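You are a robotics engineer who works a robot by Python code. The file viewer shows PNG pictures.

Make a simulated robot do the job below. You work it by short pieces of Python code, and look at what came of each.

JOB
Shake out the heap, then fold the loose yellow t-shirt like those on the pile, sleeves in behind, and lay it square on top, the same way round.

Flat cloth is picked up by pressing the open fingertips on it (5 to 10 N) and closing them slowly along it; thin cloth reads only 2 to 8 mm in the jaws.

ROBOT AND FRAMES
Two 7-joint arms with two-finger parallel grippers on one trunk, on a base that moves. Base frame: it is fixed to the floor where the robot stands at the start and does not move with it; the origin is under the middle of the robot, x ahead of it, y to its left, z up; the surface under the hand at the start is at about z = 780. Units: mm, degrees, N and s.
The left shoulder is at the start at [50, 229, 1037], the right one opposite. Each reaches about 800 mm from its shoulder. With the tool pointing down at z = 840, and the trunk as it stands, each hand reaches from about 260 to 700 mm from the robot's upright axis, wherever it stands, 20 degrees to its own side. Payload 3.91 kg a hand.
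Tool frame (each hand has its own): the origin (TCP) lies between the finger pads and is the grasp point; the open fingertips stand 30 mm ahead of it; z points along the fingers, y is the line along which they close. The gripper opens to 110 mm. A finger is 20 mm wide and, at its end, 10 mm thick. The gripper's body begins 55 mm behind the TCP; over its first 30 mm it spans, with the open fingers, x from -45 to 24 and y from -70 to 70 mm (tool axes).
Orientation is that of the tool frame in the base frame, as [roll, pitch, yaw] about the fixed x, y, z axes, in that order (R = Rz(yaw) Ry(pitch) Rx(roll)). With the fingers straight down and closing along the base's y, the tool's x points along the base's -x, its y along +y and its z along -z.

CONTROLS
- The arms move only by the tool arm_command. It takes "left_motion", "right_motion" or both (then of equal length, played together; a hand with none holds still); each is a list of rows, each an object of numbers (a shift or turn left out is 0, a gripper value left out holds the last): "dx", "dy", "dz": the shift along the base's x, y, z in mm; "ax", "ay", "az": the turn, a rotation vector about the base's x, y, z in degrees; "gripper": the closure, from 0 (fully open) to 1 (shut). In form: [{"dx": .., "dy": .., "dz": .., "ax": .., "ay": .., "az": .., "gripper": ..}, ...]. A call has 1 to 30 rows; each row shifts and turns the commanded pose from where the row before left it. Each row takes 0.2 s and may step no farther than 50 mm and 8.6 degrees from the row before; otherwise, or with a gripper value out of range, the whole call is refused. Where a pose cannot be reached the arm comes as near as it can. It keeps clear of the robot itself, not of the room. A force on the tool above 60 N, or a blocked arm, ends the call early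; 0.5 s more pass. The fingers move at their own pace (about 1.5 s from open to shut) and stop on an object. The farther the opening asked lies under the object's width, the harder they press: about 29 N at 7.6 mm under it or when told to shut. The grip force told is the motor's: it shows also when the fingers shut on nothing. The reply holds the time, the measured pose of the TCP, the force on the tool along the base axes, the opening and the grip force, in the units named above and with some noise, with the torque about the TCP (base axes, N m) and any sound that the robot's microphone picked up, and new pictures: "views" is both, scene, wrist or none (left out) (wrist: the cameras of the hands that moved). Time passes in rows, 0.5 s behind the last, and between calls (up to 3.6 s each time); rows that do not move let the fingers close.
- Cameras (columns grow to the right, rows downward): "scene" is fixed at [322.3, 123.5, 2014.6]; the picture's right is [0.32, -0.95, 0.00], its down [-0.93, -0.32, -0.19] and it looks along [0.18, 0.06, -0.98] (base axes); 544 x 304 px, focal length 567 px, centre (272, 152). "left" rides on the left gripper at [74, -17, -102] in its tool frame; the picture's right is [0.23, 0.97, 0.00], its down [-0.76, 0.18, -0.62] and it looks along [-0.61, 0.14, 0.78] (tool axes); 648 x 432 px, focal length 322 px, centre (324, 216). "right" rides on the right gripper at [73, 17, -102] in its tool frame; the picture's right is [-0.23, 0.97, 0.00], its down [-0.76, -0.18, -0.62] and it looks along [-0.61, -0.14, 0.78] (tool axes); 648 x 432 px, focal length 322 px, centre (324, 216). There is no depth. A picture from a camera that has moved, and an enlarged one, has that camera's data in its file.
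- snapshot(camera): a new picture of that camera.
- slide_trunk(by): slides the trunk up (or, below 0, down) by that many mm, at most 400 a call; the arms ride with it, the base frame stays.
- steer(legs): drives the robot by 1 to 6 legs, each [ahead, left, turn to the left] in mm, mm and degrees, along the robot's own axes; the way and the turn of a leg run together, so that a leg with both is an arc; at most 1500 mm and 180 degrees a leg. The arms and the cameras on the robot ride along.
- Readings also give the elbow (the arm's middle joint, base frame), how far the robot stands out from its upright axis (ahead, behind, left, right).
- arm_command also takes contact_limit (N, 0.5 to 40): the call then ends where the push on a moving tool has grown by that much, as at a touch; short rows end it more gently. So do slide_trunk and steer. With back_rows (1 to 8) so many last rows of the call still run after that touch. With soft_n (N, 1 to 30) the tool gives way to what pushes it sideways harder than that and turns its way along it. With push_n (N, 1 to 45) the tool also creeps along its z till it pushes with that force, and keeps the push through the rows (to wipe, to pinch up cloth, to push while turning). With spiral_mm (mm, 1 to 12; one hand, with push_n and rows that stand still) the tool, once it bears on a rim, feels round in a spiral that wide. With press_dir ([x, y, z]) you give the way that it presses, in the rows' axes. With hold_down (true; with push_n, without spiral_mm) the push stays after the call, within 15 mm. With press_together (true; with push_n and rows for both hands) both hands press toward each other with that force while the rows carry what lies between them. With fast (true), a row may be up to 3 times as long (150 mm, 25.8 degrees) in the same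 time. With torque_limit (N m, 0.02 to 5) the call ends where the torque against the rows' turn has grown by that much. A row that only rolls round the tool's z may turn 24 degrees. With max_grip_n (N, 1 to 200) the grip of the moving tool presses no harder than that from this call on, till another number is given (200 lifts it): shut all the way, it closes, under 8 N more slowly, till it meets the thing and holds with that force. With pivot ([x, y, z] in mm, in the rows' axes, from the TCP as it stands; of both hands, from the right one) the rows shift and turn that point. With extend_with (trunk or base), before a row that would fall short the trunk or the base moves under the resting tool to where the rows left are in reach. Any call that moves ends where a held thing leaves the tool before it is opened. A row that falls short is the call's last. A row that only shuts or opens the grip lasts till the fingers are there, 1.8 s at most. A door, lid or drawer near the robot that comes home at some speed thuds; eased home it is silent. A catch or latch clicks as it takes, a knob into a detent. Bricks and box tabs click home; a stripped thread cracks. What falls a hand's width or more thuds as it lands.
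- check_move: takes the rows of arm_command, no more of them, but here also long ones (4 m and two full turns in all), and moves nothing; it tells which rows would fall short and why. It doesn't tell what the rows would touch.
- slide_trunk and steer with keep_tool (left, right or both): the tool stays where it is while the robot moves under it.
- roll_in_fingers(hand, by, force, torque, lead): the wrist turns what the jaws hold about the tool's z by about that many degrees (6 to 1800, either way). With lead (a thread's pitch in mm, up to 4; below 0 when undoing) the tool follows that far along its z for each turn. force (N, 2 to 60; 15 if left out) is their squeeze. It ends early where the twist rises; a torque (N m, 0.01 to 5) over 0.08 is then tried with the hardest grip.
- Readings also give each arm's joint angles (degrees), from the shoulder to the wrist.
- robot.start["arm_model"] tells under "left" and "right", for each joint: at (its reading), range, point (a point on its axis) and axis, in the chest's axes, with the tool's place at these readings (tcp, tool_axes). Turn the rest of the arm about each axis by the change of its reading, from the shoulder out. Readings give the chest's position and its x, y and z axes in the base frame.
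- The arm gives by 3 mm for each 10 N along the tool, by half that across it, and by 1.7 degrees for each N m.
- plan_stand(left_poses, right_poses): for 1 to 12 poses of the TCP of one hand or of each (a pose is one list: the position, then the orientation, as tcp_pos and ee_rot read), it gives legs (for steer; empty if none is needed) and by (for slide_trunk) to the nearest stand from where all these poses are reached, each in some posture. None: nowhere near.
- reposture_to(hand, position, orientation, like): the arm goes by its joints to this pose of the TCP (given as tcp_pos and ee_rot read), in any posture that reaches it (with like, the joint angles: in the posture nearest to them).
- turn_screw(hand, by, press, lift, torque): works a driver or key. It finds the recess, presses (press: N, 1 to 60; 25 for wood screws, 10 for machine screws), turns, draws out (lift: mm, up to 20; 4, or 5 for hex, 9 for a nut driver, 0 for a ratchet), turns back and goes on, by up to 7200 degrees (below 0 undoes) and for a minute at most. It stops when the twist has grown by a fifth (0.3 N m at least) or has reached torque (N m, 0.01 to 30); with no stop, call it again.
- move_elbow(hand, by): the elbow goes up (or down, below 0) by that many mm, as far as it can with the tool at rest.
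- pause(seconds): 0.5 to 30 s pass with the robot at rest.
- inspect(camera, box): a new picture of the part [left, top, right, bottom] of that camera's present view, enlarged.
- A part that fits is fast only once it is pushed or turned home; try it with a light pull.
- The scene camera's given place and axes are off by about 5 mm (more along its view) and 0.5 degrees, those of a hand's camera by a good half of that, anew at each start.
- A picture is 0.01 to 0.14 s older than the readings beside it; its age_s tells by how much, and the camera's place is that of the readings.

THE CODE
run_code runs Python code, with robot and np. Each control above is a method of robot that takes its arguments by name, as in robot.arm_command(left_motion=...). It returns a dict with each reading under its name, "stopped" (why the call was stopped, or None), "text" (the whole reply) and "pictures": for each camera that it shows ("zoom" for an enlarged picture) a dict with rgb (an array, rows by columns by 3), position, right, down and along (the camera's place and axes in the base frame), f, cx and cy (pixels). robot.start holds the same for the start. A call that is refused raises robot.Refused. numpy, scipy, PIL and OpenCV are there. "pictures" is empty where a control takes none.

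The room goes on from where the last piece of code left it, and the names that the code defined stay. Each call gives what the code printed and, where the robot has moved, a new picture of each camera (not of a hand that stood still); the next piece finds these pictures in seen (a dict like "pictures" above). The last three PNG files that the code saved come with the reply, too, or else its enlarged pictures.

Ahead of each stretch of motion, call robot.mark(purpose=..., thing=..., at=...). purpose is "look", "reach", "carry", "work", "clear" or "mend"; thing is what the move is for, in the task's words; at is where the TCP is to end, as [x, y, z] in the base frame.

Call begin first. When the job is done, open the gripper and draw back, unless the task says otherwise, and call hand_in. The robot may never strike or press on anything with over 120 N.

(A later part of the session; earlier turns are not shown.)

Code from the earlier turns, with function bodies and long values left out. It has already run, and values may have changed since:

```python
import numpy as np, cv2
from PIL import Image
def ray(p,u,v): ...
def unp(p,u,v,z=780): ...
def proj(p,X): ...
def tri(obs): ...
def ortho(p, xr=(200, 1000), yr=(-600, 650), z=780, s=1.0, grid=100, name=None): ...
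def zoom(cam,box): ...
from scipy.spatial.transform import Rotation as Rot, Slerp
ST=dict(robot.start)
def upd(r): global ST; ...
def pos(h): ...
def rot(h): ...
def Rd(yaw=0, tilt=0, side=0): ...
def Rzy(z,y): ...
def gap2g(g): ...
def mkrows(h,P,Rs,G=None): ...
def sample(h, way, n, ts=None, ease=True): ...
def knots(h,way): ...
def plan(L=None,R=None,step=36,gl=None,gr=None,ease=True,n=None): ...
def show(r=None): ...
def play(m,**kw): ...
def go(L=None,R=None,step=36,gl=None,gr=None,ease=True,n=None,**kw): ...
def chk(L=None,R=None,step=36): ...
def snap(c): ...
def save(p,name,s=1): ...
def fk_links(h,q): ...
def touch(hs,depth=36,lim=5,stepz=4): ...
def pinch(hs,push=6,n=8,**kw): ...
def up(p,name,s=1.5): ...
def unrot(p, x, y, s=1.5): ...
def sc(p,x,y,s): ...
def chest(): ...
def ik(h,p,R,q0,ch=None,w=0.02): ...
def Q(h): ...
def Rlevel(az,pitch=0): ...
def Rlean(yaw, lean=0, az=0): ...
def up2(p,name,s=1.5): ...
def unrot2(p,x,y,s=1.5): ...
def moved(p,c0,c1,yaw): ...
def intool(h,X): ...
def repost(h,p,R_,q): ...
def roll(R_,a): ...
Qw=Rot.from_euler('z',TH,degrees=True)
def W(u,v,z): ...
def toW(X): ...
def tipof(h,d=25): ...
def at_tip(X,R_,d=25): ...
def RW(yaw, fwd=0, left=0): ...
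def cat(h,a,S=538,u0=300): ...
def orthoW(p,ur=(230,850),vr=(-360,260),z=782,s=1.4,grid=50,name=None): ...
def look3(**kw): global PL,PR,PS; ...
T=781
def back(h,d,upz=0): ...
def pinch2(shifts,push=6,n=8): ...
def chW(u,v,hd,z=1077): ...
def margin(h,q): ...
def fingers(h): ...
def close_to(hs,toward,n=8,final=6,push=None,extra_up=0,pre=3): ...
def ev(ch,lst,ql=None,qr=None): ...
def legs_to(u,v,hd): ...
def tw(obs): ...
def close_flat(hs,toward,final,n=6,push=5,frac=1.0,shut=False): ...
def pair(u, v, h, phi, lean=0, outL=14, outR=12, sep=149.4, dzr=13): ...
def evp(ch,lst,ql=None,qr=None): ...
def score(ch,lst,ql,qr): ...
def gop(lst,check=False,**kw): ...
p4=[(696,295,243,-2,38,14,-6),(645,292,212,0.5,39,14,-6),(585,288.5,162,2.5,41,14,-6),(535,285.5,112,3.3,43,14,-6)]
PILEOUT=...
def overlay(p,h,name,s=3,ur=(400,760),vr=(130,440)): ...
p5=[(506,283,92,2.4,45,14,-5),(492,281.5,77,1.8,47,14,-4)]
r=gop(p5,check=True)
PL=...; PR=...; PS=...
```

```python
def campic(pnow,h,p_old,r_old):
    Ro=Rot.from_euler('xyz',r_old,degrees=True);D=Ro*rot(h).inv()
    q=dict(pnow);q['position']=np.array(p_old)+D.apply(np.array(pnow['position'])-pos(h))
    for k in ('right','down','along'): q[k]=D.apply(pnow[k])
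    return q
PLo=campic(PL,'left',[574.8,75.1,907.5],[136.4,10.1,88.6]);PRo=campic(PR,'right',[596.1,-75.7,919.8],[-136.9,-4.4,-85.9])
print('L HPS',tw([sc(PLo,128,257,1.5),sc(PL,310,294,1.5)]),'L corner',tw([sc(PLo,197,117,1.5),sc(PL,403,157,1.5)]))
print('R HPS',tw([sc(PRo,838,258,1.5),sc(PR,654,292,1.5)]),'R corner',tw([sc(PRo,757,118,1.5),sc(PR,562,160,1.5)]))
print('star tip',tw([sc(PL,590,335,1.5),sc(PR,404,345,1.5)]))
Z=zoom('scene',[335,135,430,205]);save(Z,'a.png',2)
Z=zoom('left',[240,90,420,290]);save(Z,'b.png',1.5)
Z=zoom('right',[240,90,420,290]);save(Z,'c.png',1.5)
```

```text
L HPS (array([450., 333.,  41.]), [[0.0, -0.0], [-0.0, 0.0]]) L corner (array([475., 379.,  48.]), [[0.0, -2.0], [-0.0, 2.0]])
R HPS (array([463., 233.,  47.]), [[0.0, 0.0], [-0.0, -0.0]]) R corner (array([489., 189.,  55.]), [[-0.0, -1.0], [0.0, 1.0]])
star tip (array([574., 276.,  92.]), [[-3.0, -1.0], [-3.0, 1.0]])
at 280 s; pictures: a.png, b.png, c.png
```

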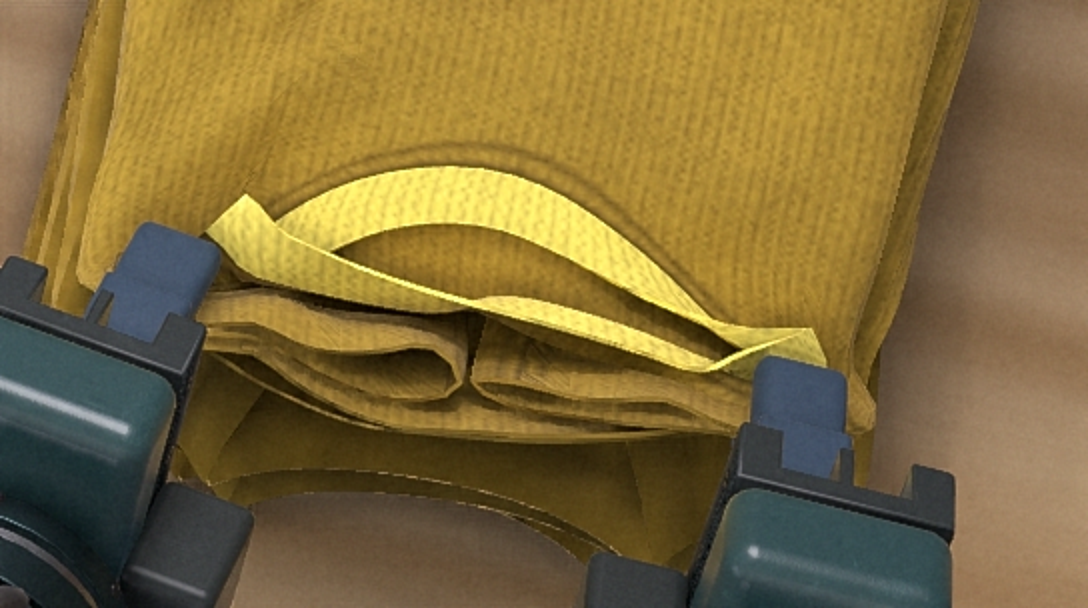

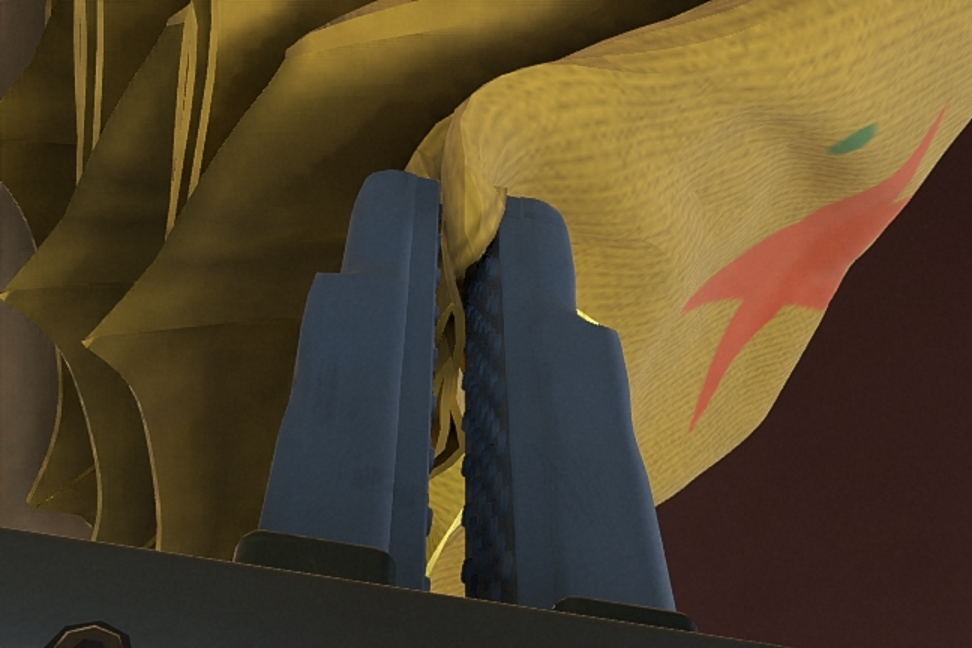

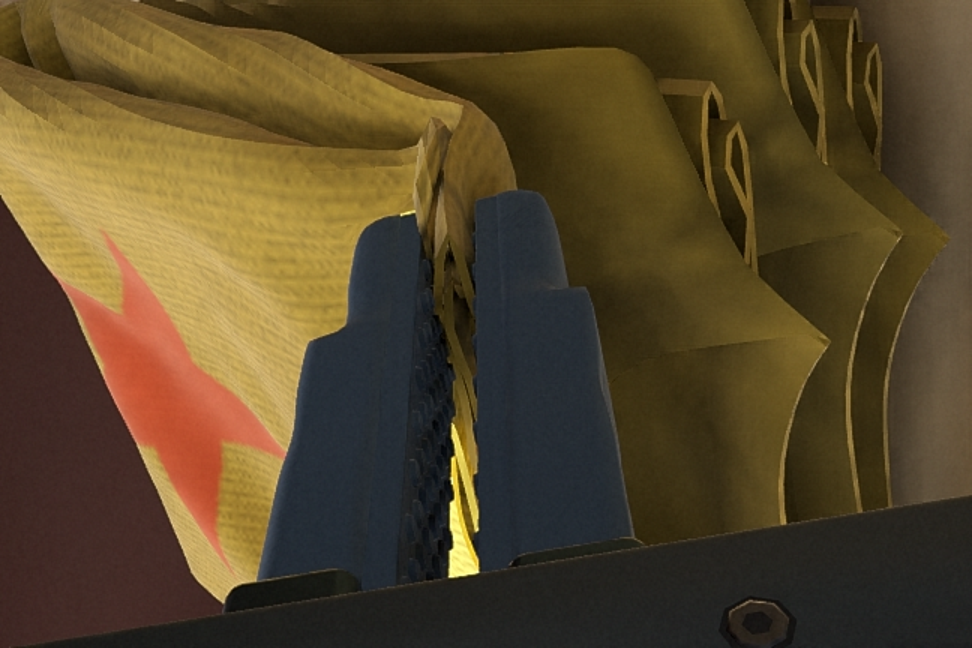

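```python
p6=[(490,283,76,2.8,47,14,-4,149.4,8)]
p7=[(470,282,78,2.8,47,14,-4,149.4,8),(448,281,79,2.8,47,14,-4,149.4,8),(428,280,100,2.8,44,14,-2,160,8)]
r=gop(p6+p7,check=True)
if 'every row' in r['text']:
    robot.mark(purpose='carry',thing='folded yellow t-shirt',at=[float(x) for x in pair(*p6[-1])[0][0]])
    gop(p6,n=2,gl=1.0,gr=1.0)
    robot.mark(purpose='clear',thing='folded yellow t-shirt',at=[float(x) for x in pair(*p7[-1])[0][0]])
    g=gap2g(23)
    play({'left_motion':[dict(gripper=g)]*2,'right_motion':[dict(gripper=g)]*2});show()
    PS=zoom('scene',[290,50,470,210]);overlay(PS,76,'a.png')
    PL=snap('left');PR=snap('right');save(PL,'b.png',1.5);save(PR,'c.png',1.5)
    print(fingers('left'),fingers('right'))
```

```text
every row is in reach
| left joints allow a turn about the tool's z of: [230.0, -230.0] right joints allow a turn about the tool's z of: [30.0, -360.0]
| left joints allow a turn about the tool's z of: [230.0, -230.0] right joints allow a turn about the tool's z of: [30.0, -360.0]
L p[529.6, 69.8, 870.1] r[131.7, 9.6, 87.1] F[0.7, 1.0, 4.6] gap 22.8 gf 0.0 el[387.0, 388.0, 1073.0] q[90.0, 30.7, -106.8, 120.2, 30.7, -74.7, 18.7]
R p[549.6, -83.0, 877.4] r[-132.8, -2.8, -85.1] F[-0.2, -0.1, -0.2] gap 23.4 gf 0.4 el[329.0, -377.0, 1034.0] q[80.5, 36.3, -93.3, 116.6, -147.9, 76.4, 169.7]
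t 281.3 stop None chest [41.9, 34.6, 1078.2] out [550.0, 300.0, 430.0, 460.0]
[array([482.1, 356.7,  61. ]), array([497.5, 357.4,  77.8])] [array([504.6, 208.8,  84.6]), array([488.7, 208. ,  67.5])]
at 281 s; pictures: scene, right, left, a.png, b.png, c.png
```

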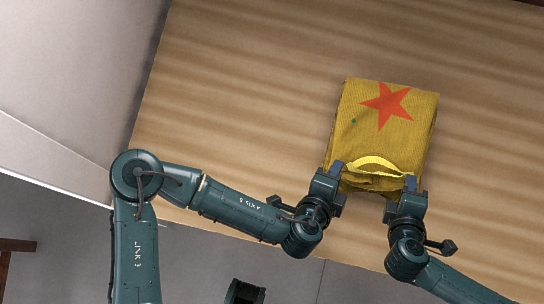

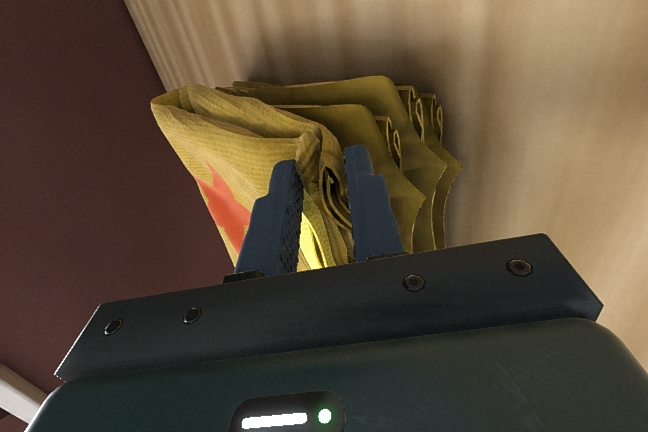

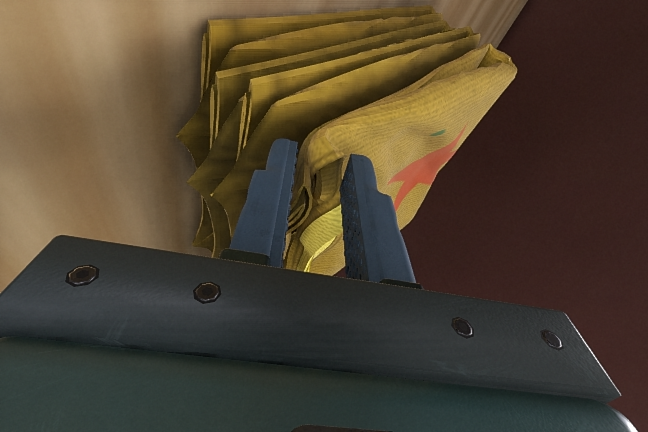

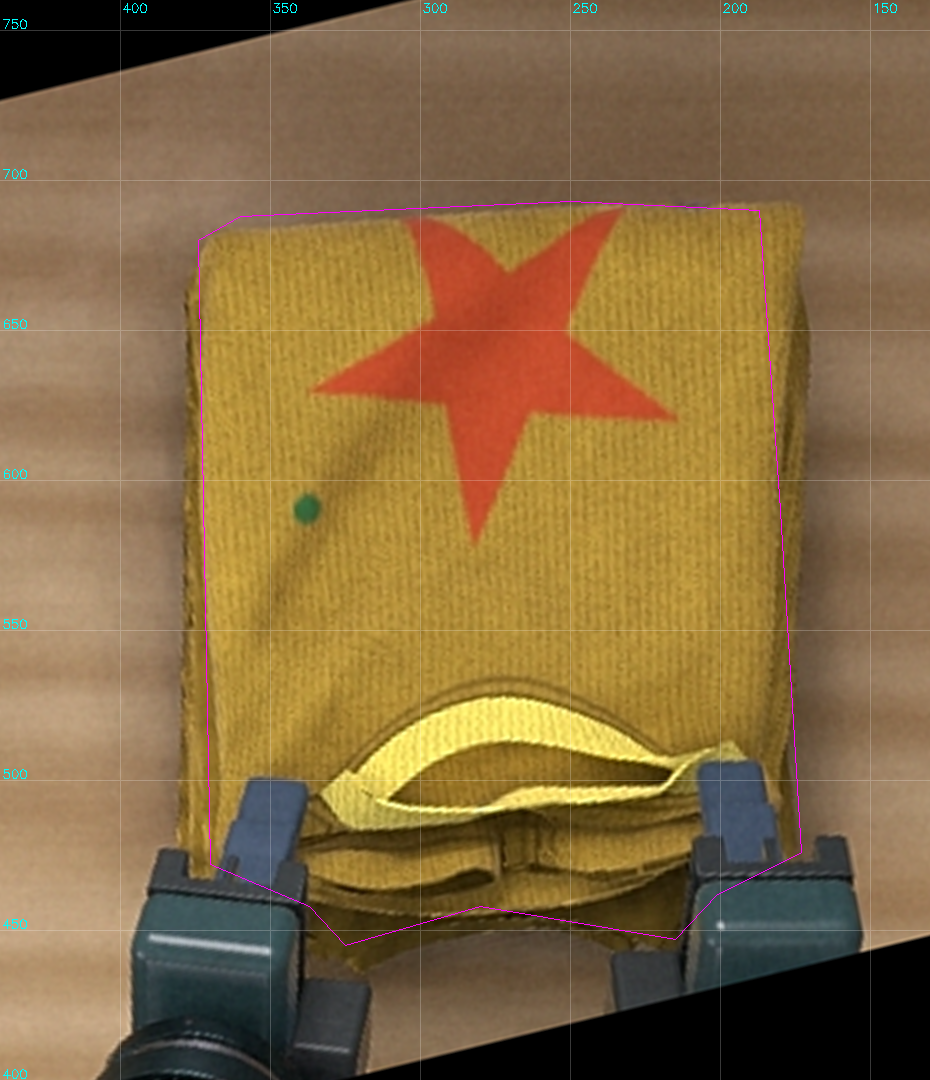

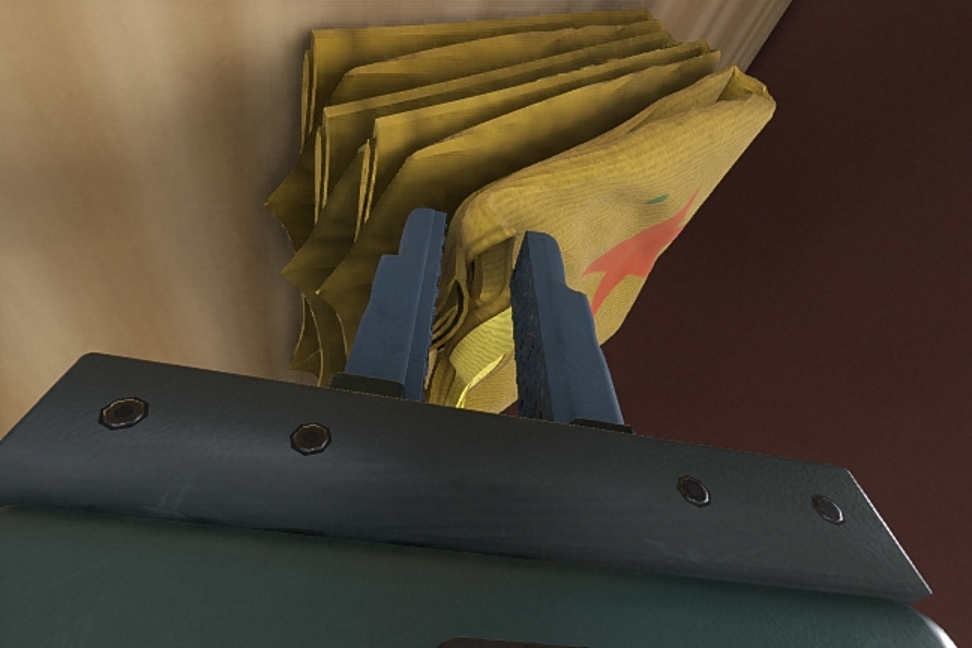

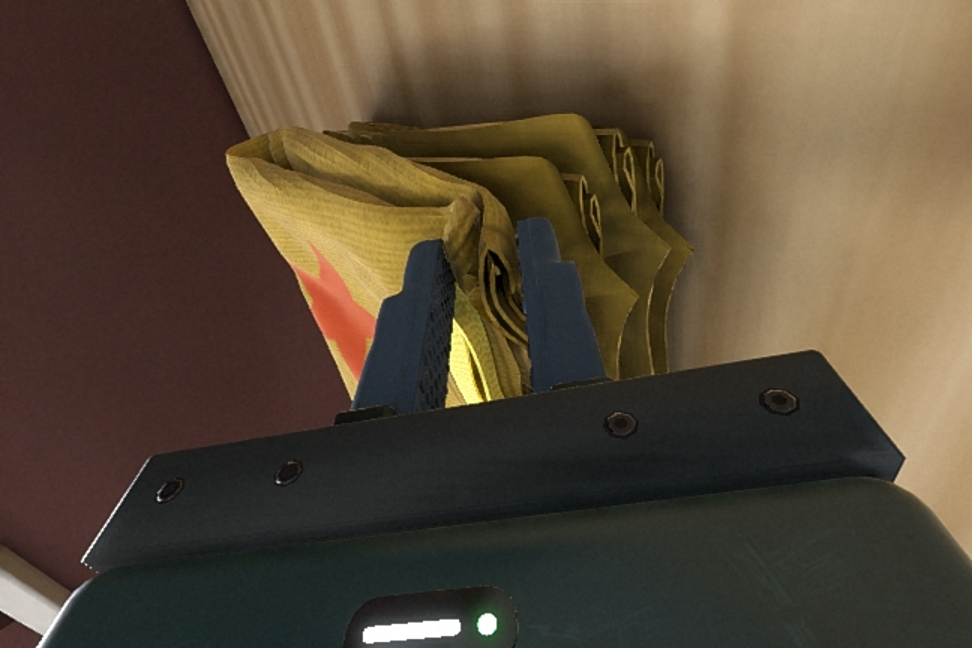

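```python
p7=[(486,283,79.5,2.8,47,14,-4,149.4,5),(468,282,79.5,2.8,47,14,-4,149.4,4),(448,281,79.5,2.8,47,14,-4,149.4,4),(428,280,100,2.8,44,14,-2,160,8)]
gop(p7,step=8);show()
PS=zoom('scene',[290,50,470,210]);overlay(PS,72,'a.png')
PL=snap('left');PR=snap('right');save(PL,'b.png',1.5);save(PR,'c.png',1.5)
print(fingers('left'),fingers('right'))
```

```text
| left joints allow a turn about the tool's z of: [240.0, -230.0] right joints allow a turn about the tool's z of: [40.0, -360.0]
L p[467.9, 66.0, 893.5] r[135.6, 10.0, 88.2] F[0.2, 0.7, -0.1] gap 23.5 gf 0.0 el[388.9, 385.1, 1081.0] q[91.7, 30.1, -102.7, 130.9, 37.9, -84.6, 22.8]
R p[490.9, -97.1, 903.3] r[-136.0, -1.4, -83.6] F[-0.3, -0.3, -0.4] gap 23.4 gf 0.0 el[305.1, -404.0, 1021.0] q[76.0, 42.6, -83.4, 129.8, -142.8, 85.1, 166.6]
t 283.7 stop None chest [42.1, 34.8, 1077.0] out [490.0, 300.0, 430.0, 490.0]
[array([418.2, 358.4,  83.3]), array([435.2, 359.2,  99.5])] [array([444.2, 200.9, 108.9]), array([427.4, 200.1,  92.6])]
at 284 s; pictures: scene, right, left, a.png, b.png, c.png
```

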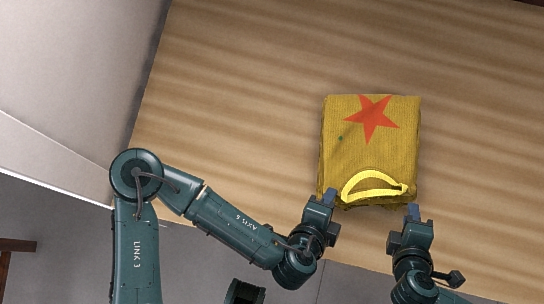

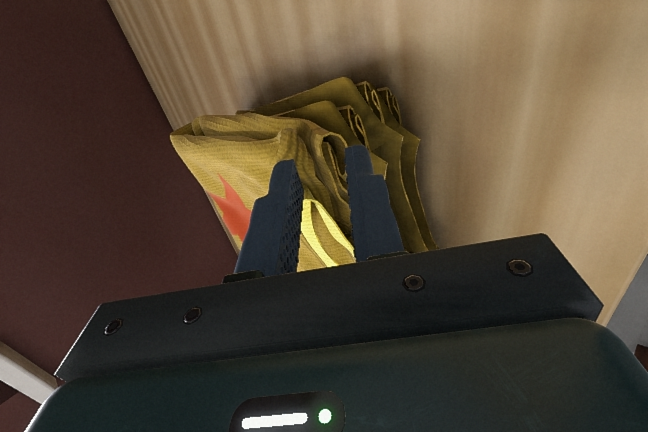

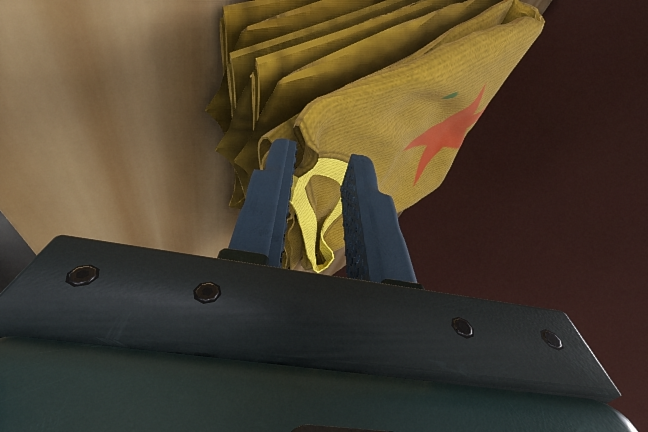

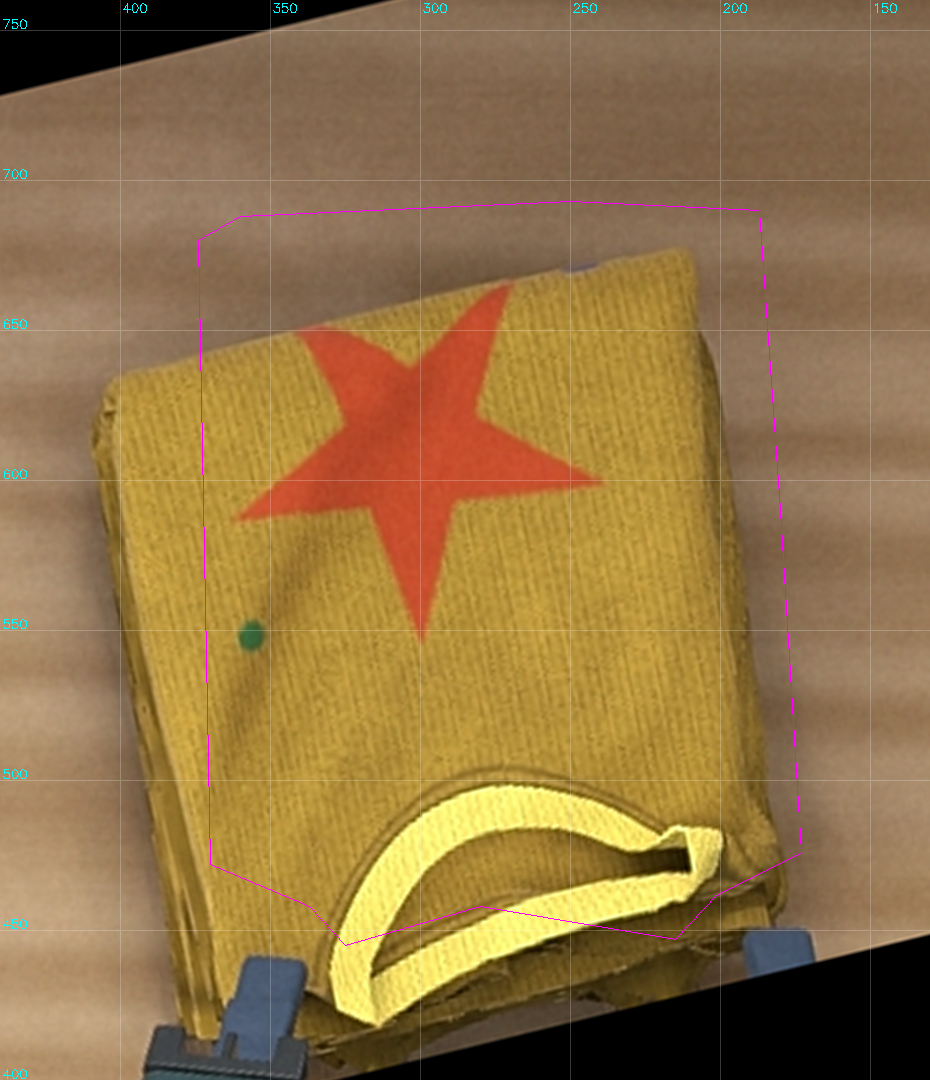

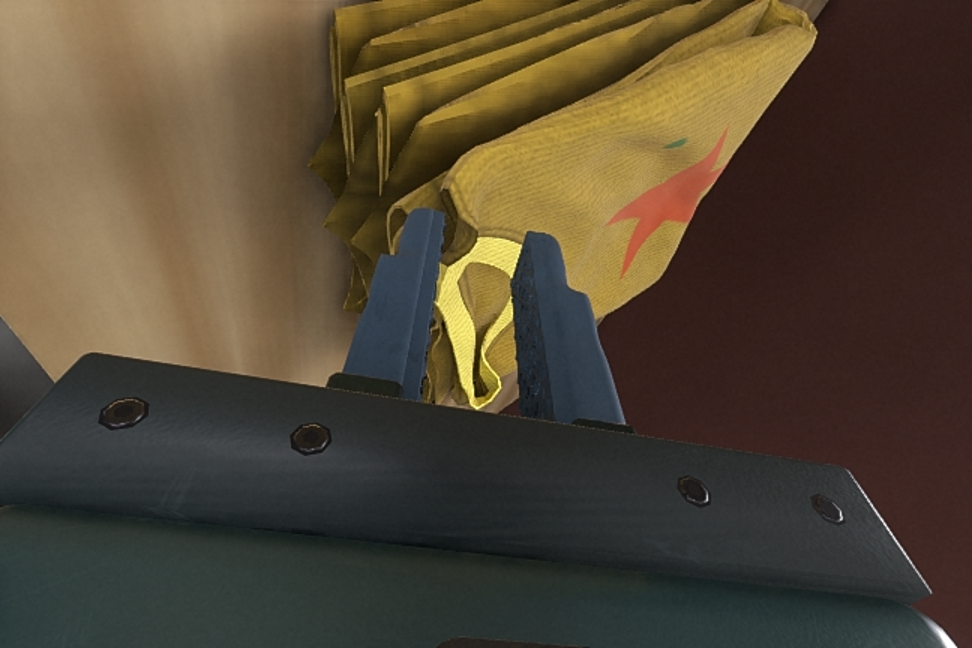

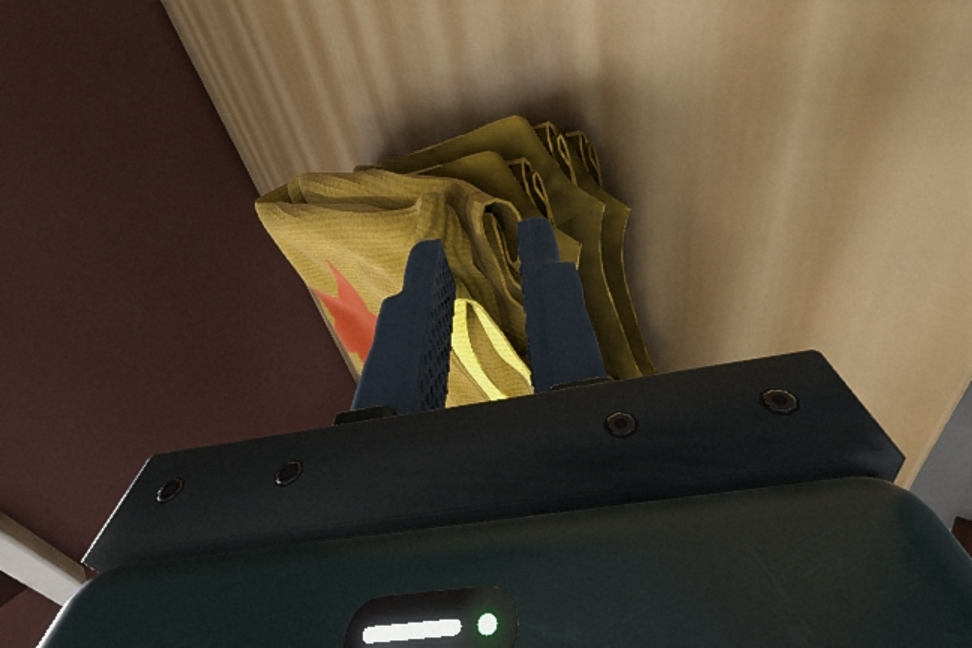

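```python
Z=zoom('scene',[350,150,440,220]);save(Z,'a.png',2)
Z=zoom('right',[230,70,440,280]);save(Z,'b.png',1.6)
Z=zoom('left',[200,90,410,290]);save(Z,'c.png',1.6)
```

```text
at 284 s; pictures: a.png, b.png, c.png
```

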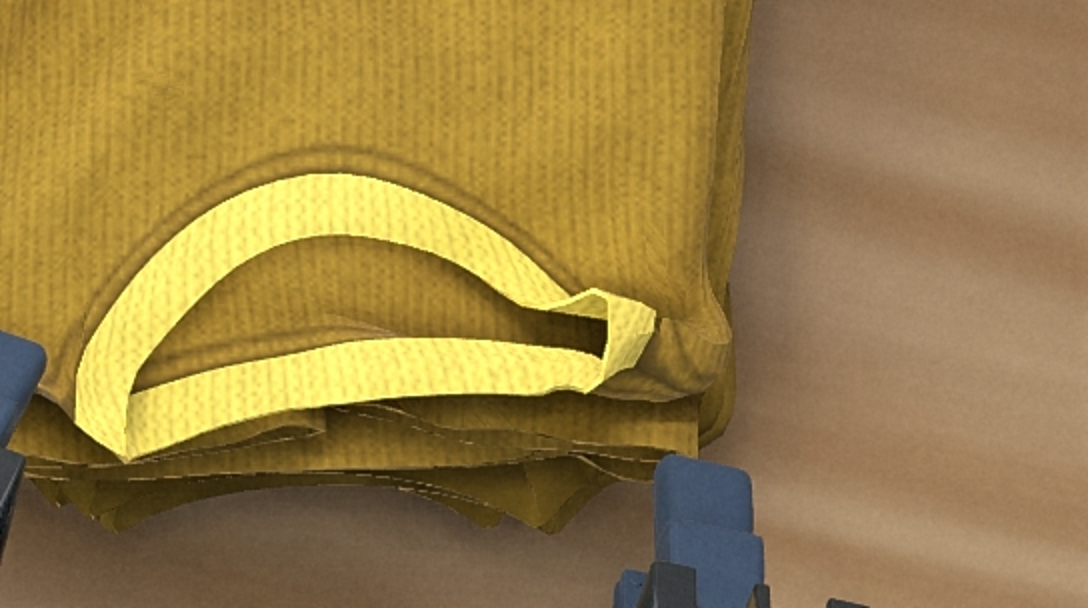

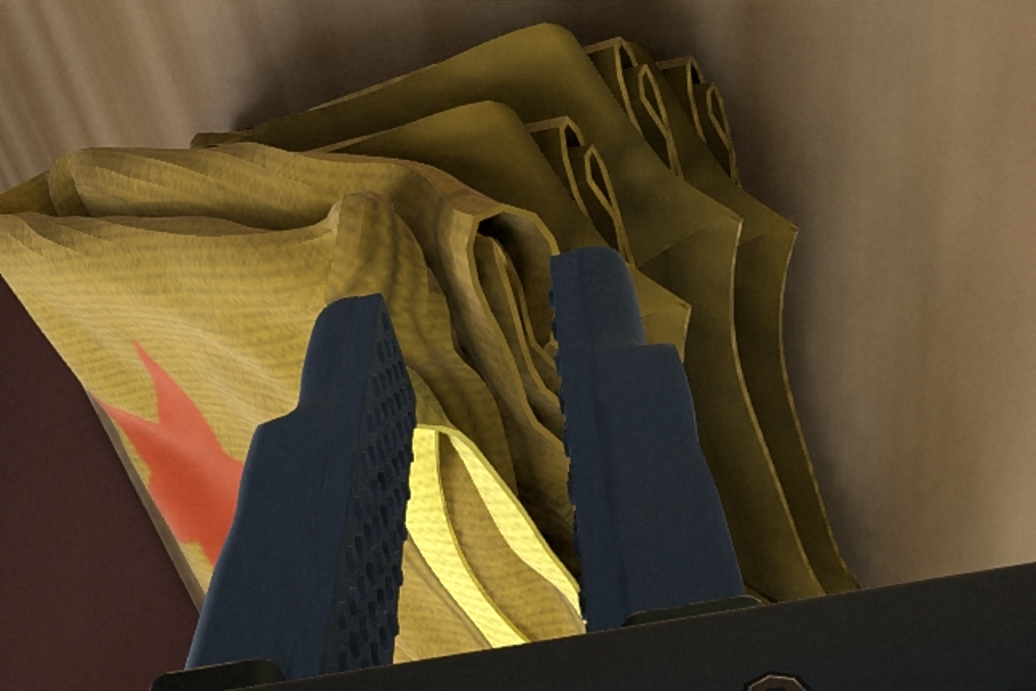

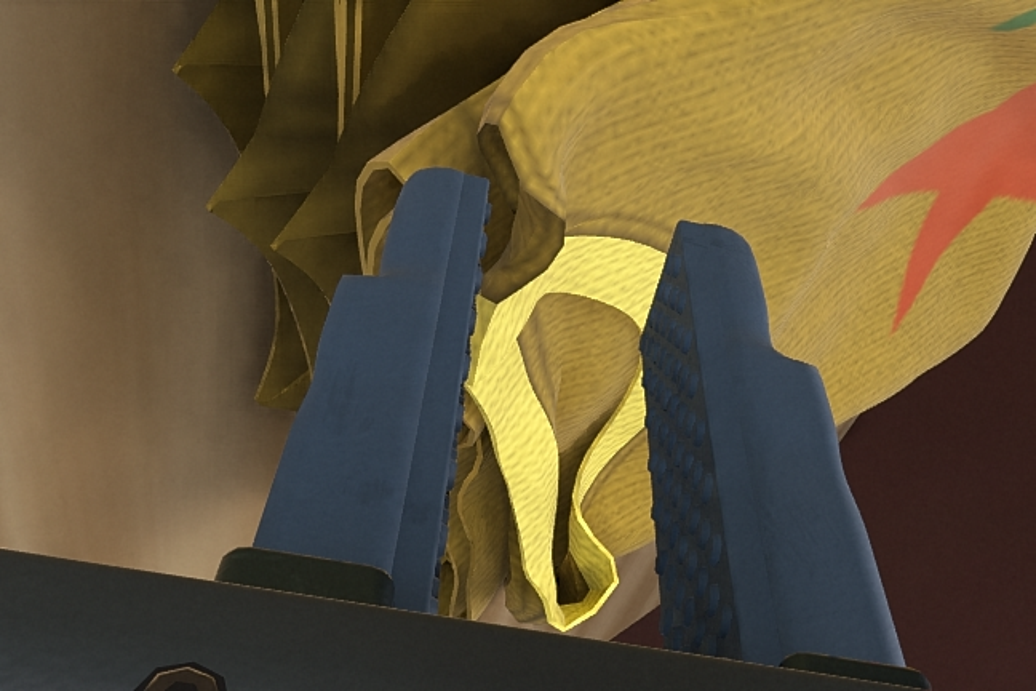

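```python
ZS=zoom('scene',[350,150,440,220]);ZR=zoom('right',[230,70,440,280]);ZL=zoom('left',[200,90,410,290])
def fing_pt(h,s,out=5): 
    Rm=rot(h).as_matrix();return pos(h)+Rm@np.array([0,s*(ST[h+'_finger_gap']/2+out),30])
XR=fing_pt('right',-1);print('R upper tip',toW(XR)-[0,0,T],'scene says',toW(unp(ZS,705/2,461/2,XR[2]-8))-[0,0,T])
XL=fing_pt('left',1);print('L upper tip',toW(XL)-[0,0,T])
def shifted(p,du,dv,dz=0):
    q=dict(p);q['position']=np.array(p['position'])+Qw.apply([du,dv,dz]);return q
ZSl=shifted(ZS,3,13,-4)
for nm,a,b in [('band top front',(597,290),(617,580)),('band hps',(655,312),(600,612)),('band back',(590,392),(562,628)),('left hps',(128,460),(470,388)),('front neck low',(335,175),(640,242))]:
    print(nm,tw([sc(ZSl,*a,2),sc(ZL,*b,1.6)]))
ZSr=shifted(ZS,0,18,6)
for nm,a,b in [('corner bump',(728,335),(362,195)),('hem corner',(698,452),(490,215)),('pile2 hps',(548,533),(742,218)),('pile1 hps',(492,527),(796,230))]:
    print(nm,tw([sc(ZSr,*a,2),sc(ZR,*b,1.6)]))
orthoW(snap('left'),ur=(360,600),vr=(150,450),z=T+15,s=3,name='b.png');orthoW(snap('right'),ur=(360,600),vr=(150,450),z=T+25,s=3,name='c.png')
PS=zoom('scene',[290,70,470,230]);orthoW(PS,ur=(360,720),vr=(130,440),z=T+30,s=3,name='a.png')
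```

```text
R upper tip [447.80239661 201.0562887  112.32357973] scene says [445.4034792  188.45962863 104.32357973]
L upper tip [438.78188105 359.4039371  102.9327705 ]
band top front (array([482., 231.,  93.]), [[1.0, 2.0], [2.0, -2.0]])
band hps (array([480., 218.,  94.]), [[0.0, 2.0], [2.0, -1.0]])
band back (array([459., 230.,  96.]), [[-1.0, -2.0], [-2.0, 2.0]])
left hps (array([420., 328.,  83.]), [[-0.0, -0.0], [-1.0, 0.0]])
front neck low (array([505., 292.,  46.]), [[-2.0, -3.0], [-4.0, 4.0]])
corner bump (array([481., 199.,  82.]), [[3.0, -1.0], [4.0, 4.0]])
hem corner (array([453., 200.,  78.]), [[3.0, -2.0], [5.0, 4.0]])
pile2 hps (array([435., 221.,  32.]), [[7.0, -6.0], [12.0, 8.0]])
pile1 hps (array([435., 231.,  14.]), [[5.0, -6.0], [10.0, 6.0]])
at 284 s; pictures: b.png, c.png, a.png
```

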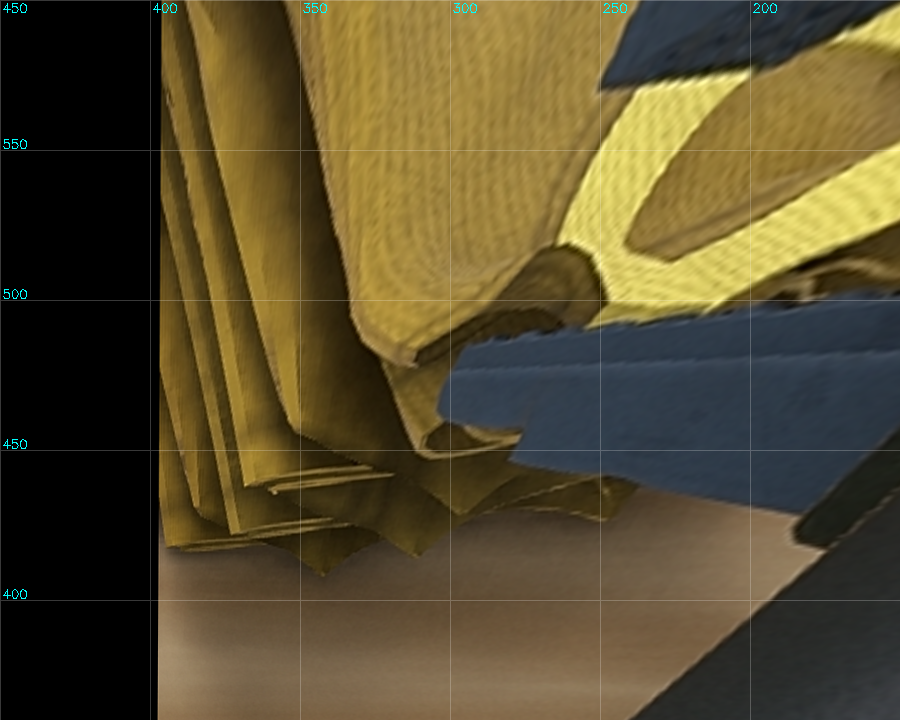

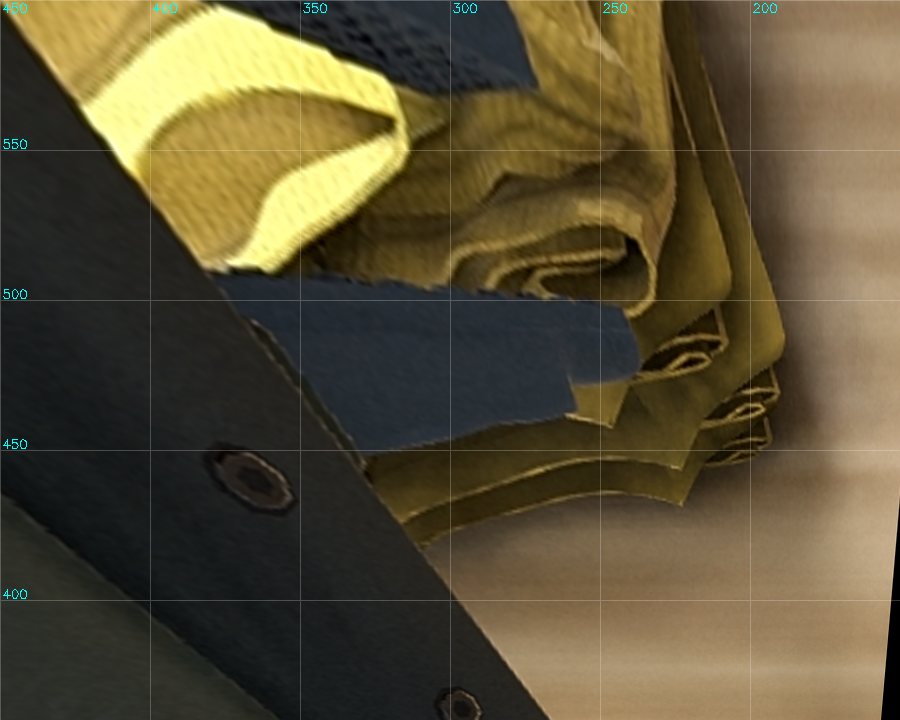

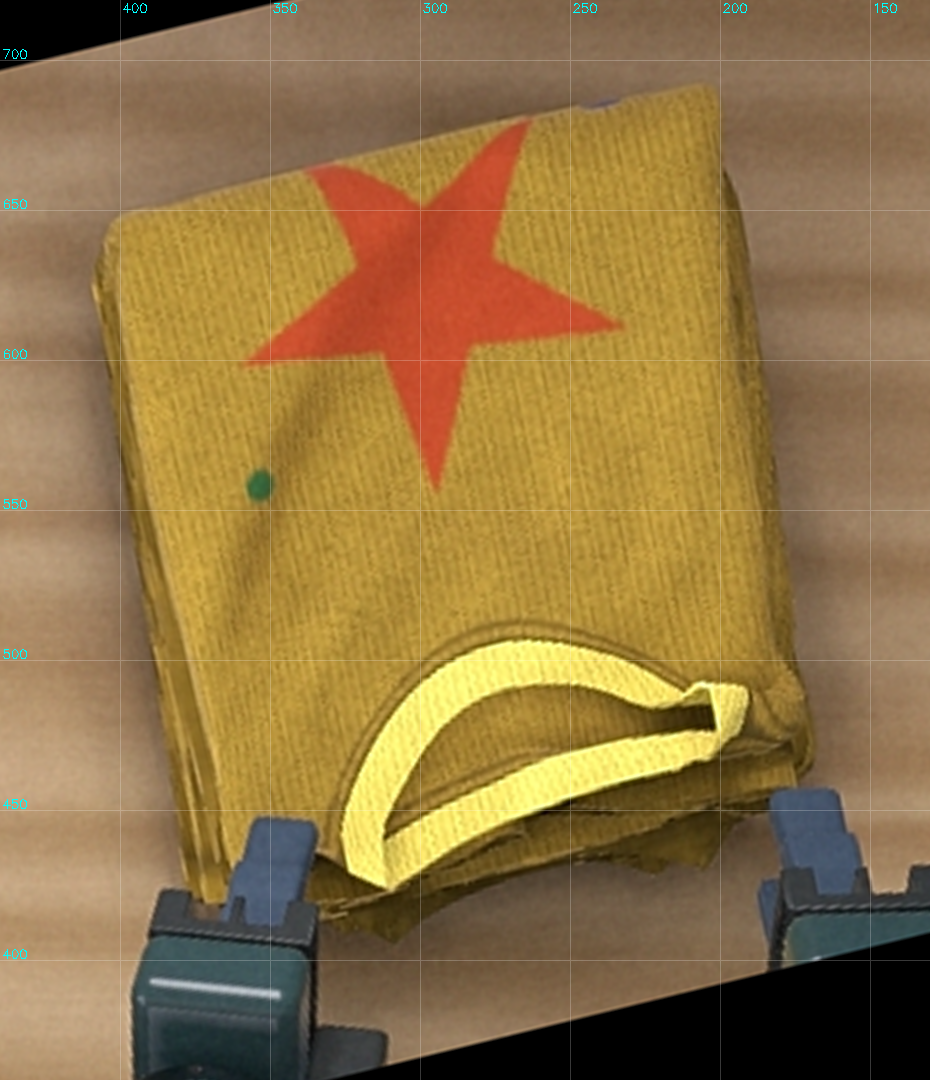

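```python
def RT(u,v,h,phi=3,lean=44,out=0): 
    Rz=Rot.from_euler('z',phi,degrees=True);return at_tip(W(u,v,T+h),Qw*Rz*Qw.inv()*RW(90,lean,out))
def LT(u,v,h,phi=3,lean=44,out=14): 
    Rz=Rot.from_euler('z',phi,degrees=True);return at_tip(W(u,v,T+h),Qw*Rz*Qw.inv()*RW(-90,lean,-out))
Ra=[RT(445,206,125,4,42),RT(495,220,128,6,40),RT(520,226,108,8,40),RT(518,225.5,87,8,40)]
La=[LT(405,359,100,3,40,10),LT(388,358,75,3,36,6),LT(384,357,45,3,34,2),LT(388,356,27,3,34,0)]
Rb=[RT(490,219,85,8,40),RT(462,213,84,8,40),RT(440,208,86,8,40),RT(425,203,105,6,40)]
r=chk(L=La+[La[-1]]*4,R=Ra+Rb);chk(L=La+[LT(465,358,27,3,34,0)])
if 'every row' in r['text']:
    robot.mark(purpose='mend',thing='right shoulder of the folded t-shirt',at=[float(x) for x in Ra[-1][0]])
    go(L=La,R=Ra,step=16,gl=1.0,gr=1.0);show()
    PS=zoom('scene',[290,70,470,230]);overlay(PS,72,'a.png',ur=(360,720))
    PL=snap('left');PR=snap('right');save(PL,'b.png',1.5);save(PR,'c.png',1.5)
    print(fingers('left'),fingers('right'))
```

```text
every row is in reach
every row is in reach
| left joints allow a turn about the tool's z of: [230.0, -170.0] right joints allow a turn about the tool's z of: [60.0, -360.0]
L p[437.0, 53.8, 828.3] r[146.2, -0.1, 97.8] F[0.1, 0.4, -0.1] gap 0.0 gf 20.8 el[406.9, 323.0, 1052.0] q[86.4, 18.0, -105.3, 122.0, 48.3, -94.1, 28.6]
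R p[575.7, -67.2, 887.8] r[-140.0, 0.0, -77.1] F[-0.3, -0.2, 0.4] gap 0.0 gf 21.1 el[333.0, -367.9, 1018.1] q[76.9, 34.3, -82.2, 107.6, -134.5, 72.1, 151.0]
t 285.9 stop None chest [42.1, 34.8, 1076.5] out [570.0, 300.0, 360.0, 450.0]
[array([391.1, 356.4,  22.4]), array([391.1, 356.4,  22.4])] [array([521.1, 225.5,  83.8]), array([521.1, 225.5,  83.8])]
at 286 s; pictures: scene, right, left, a.png, b.png, c.png
```

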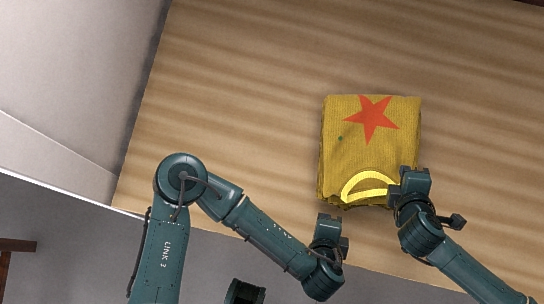

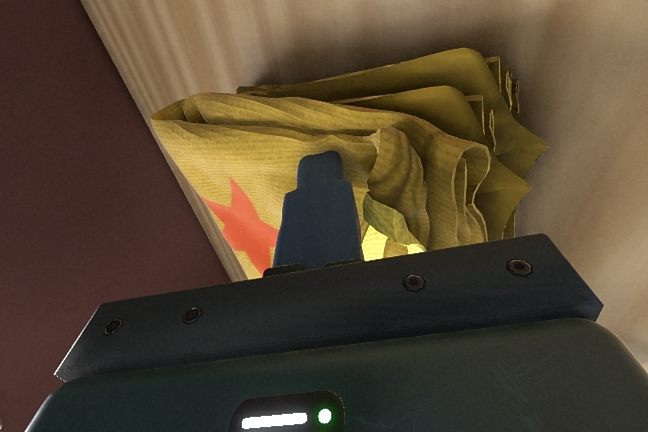

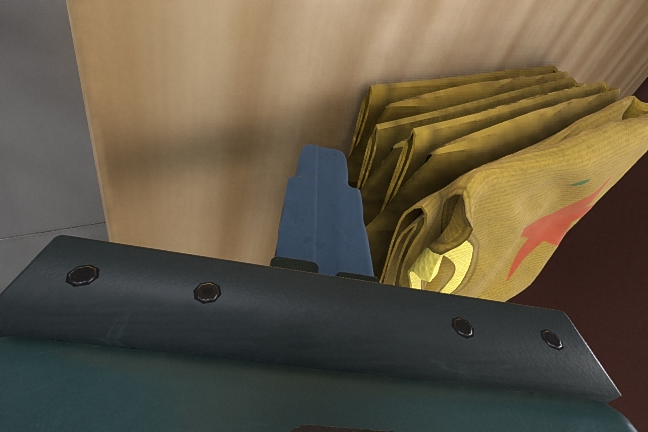

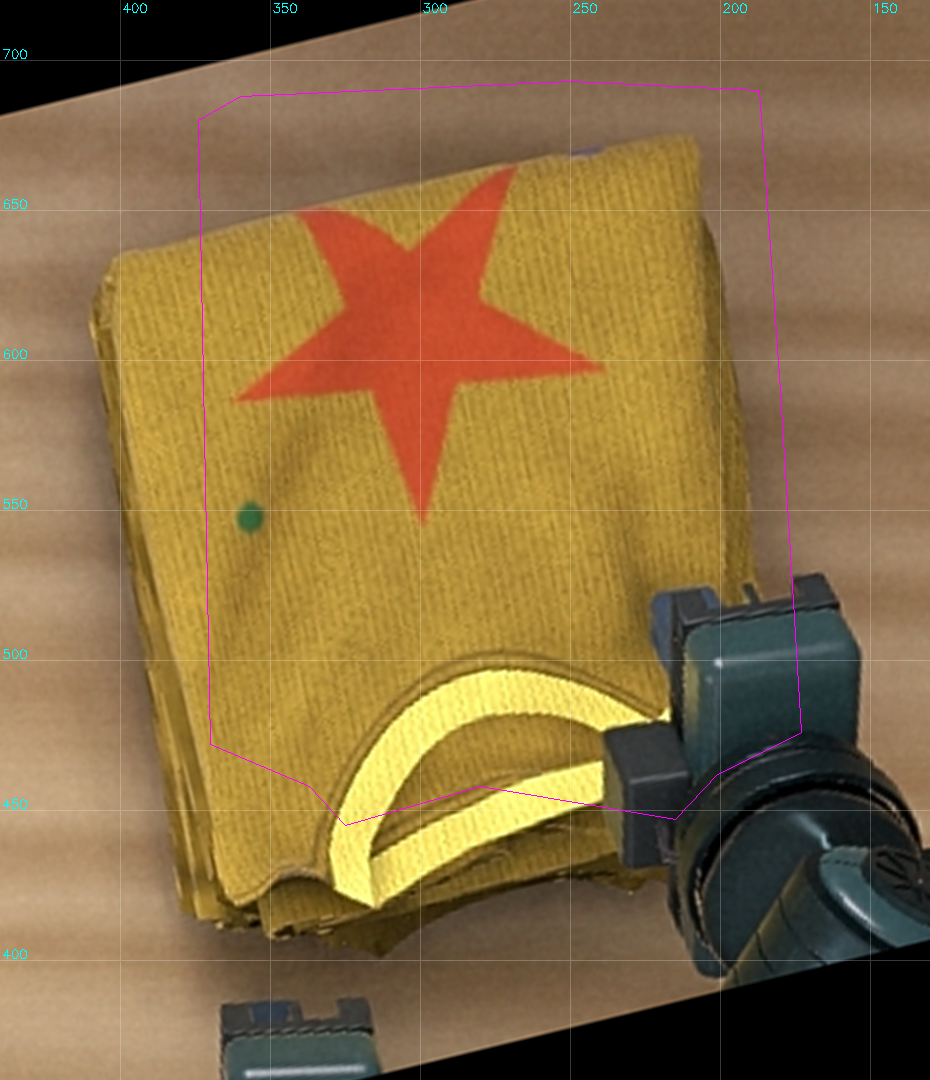

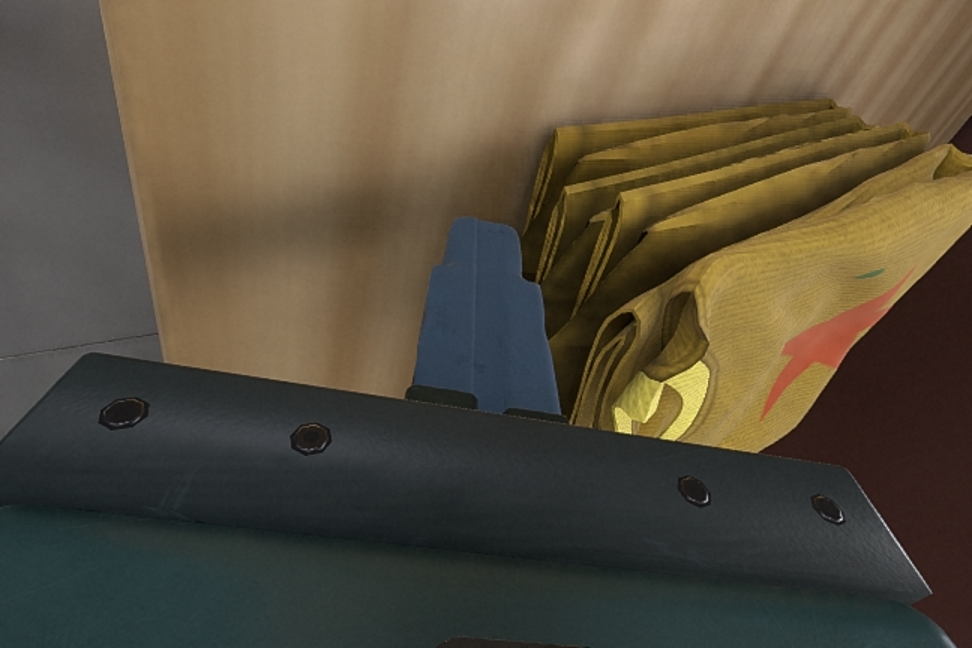

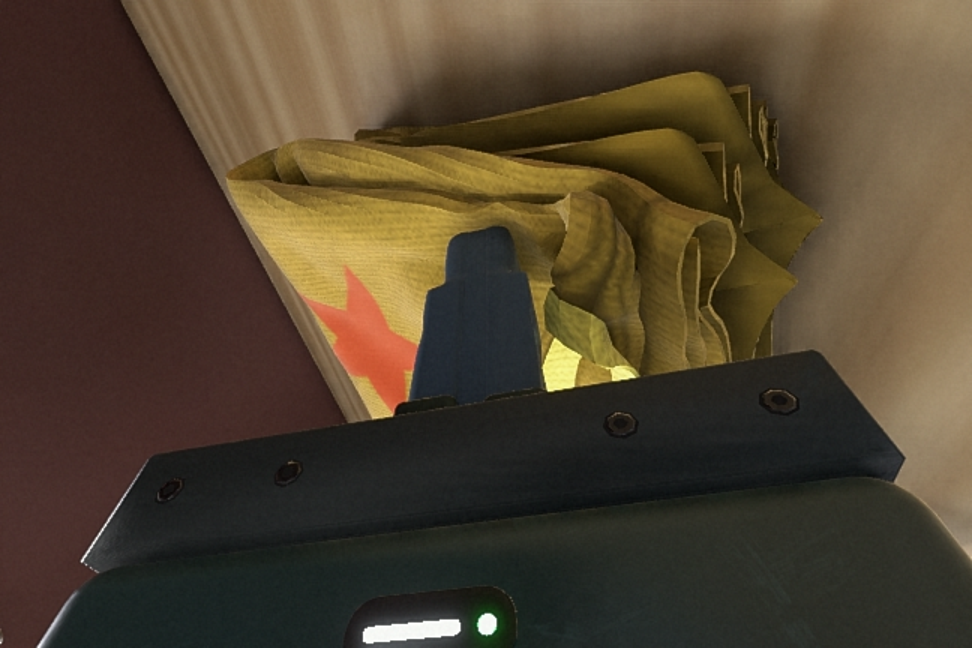

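```python
robot.mark(purpose='mend',thing='right shoulder of the folded t-shirt',at=[float(x) for x in RT(484,218,88,8,40)[0]])
go(R=[RT(510,223.7,90,8,40),RT(484,218,89,8,40)],step=6);show()
PS=zoom('scene',[290,70,470,230]);overlay(PS,72,'a.png',ur=(360,720))
PR=snap('right');save(PR,'c.png',1.5)
```

```text
| right joints allow a turn about the tool's z of: [60.0, -360.0]
L p[437.3, 53.7, 828.3] r[146.2, -0.1, 97.9] F[0.0, 0.4, -0.3] gap 0.0 gf 20.0 el[406.9, 323.0, 1052.0] q[86.4, 18.0, -105.2, 122.0, 48.3, -94.1, 28.6]
R p[542.7, -76.9, 888.1] r[-140.1, 0.0, -77.1] F[-0.3, 0.1, -0.1] gap 0.0 gf 20.7 el[318.9, -384.9, 1016.0] q[75.7, 38.3, -81.8, 115.7, -135.7, 75.0, 154.0]
t 288.1 stop None chest [42.2, 34.7, 1076.5] out [530.0, 300.0, 360.0, 470.0]
at 288 s; pictures: scene, right, a.png, c.png
```

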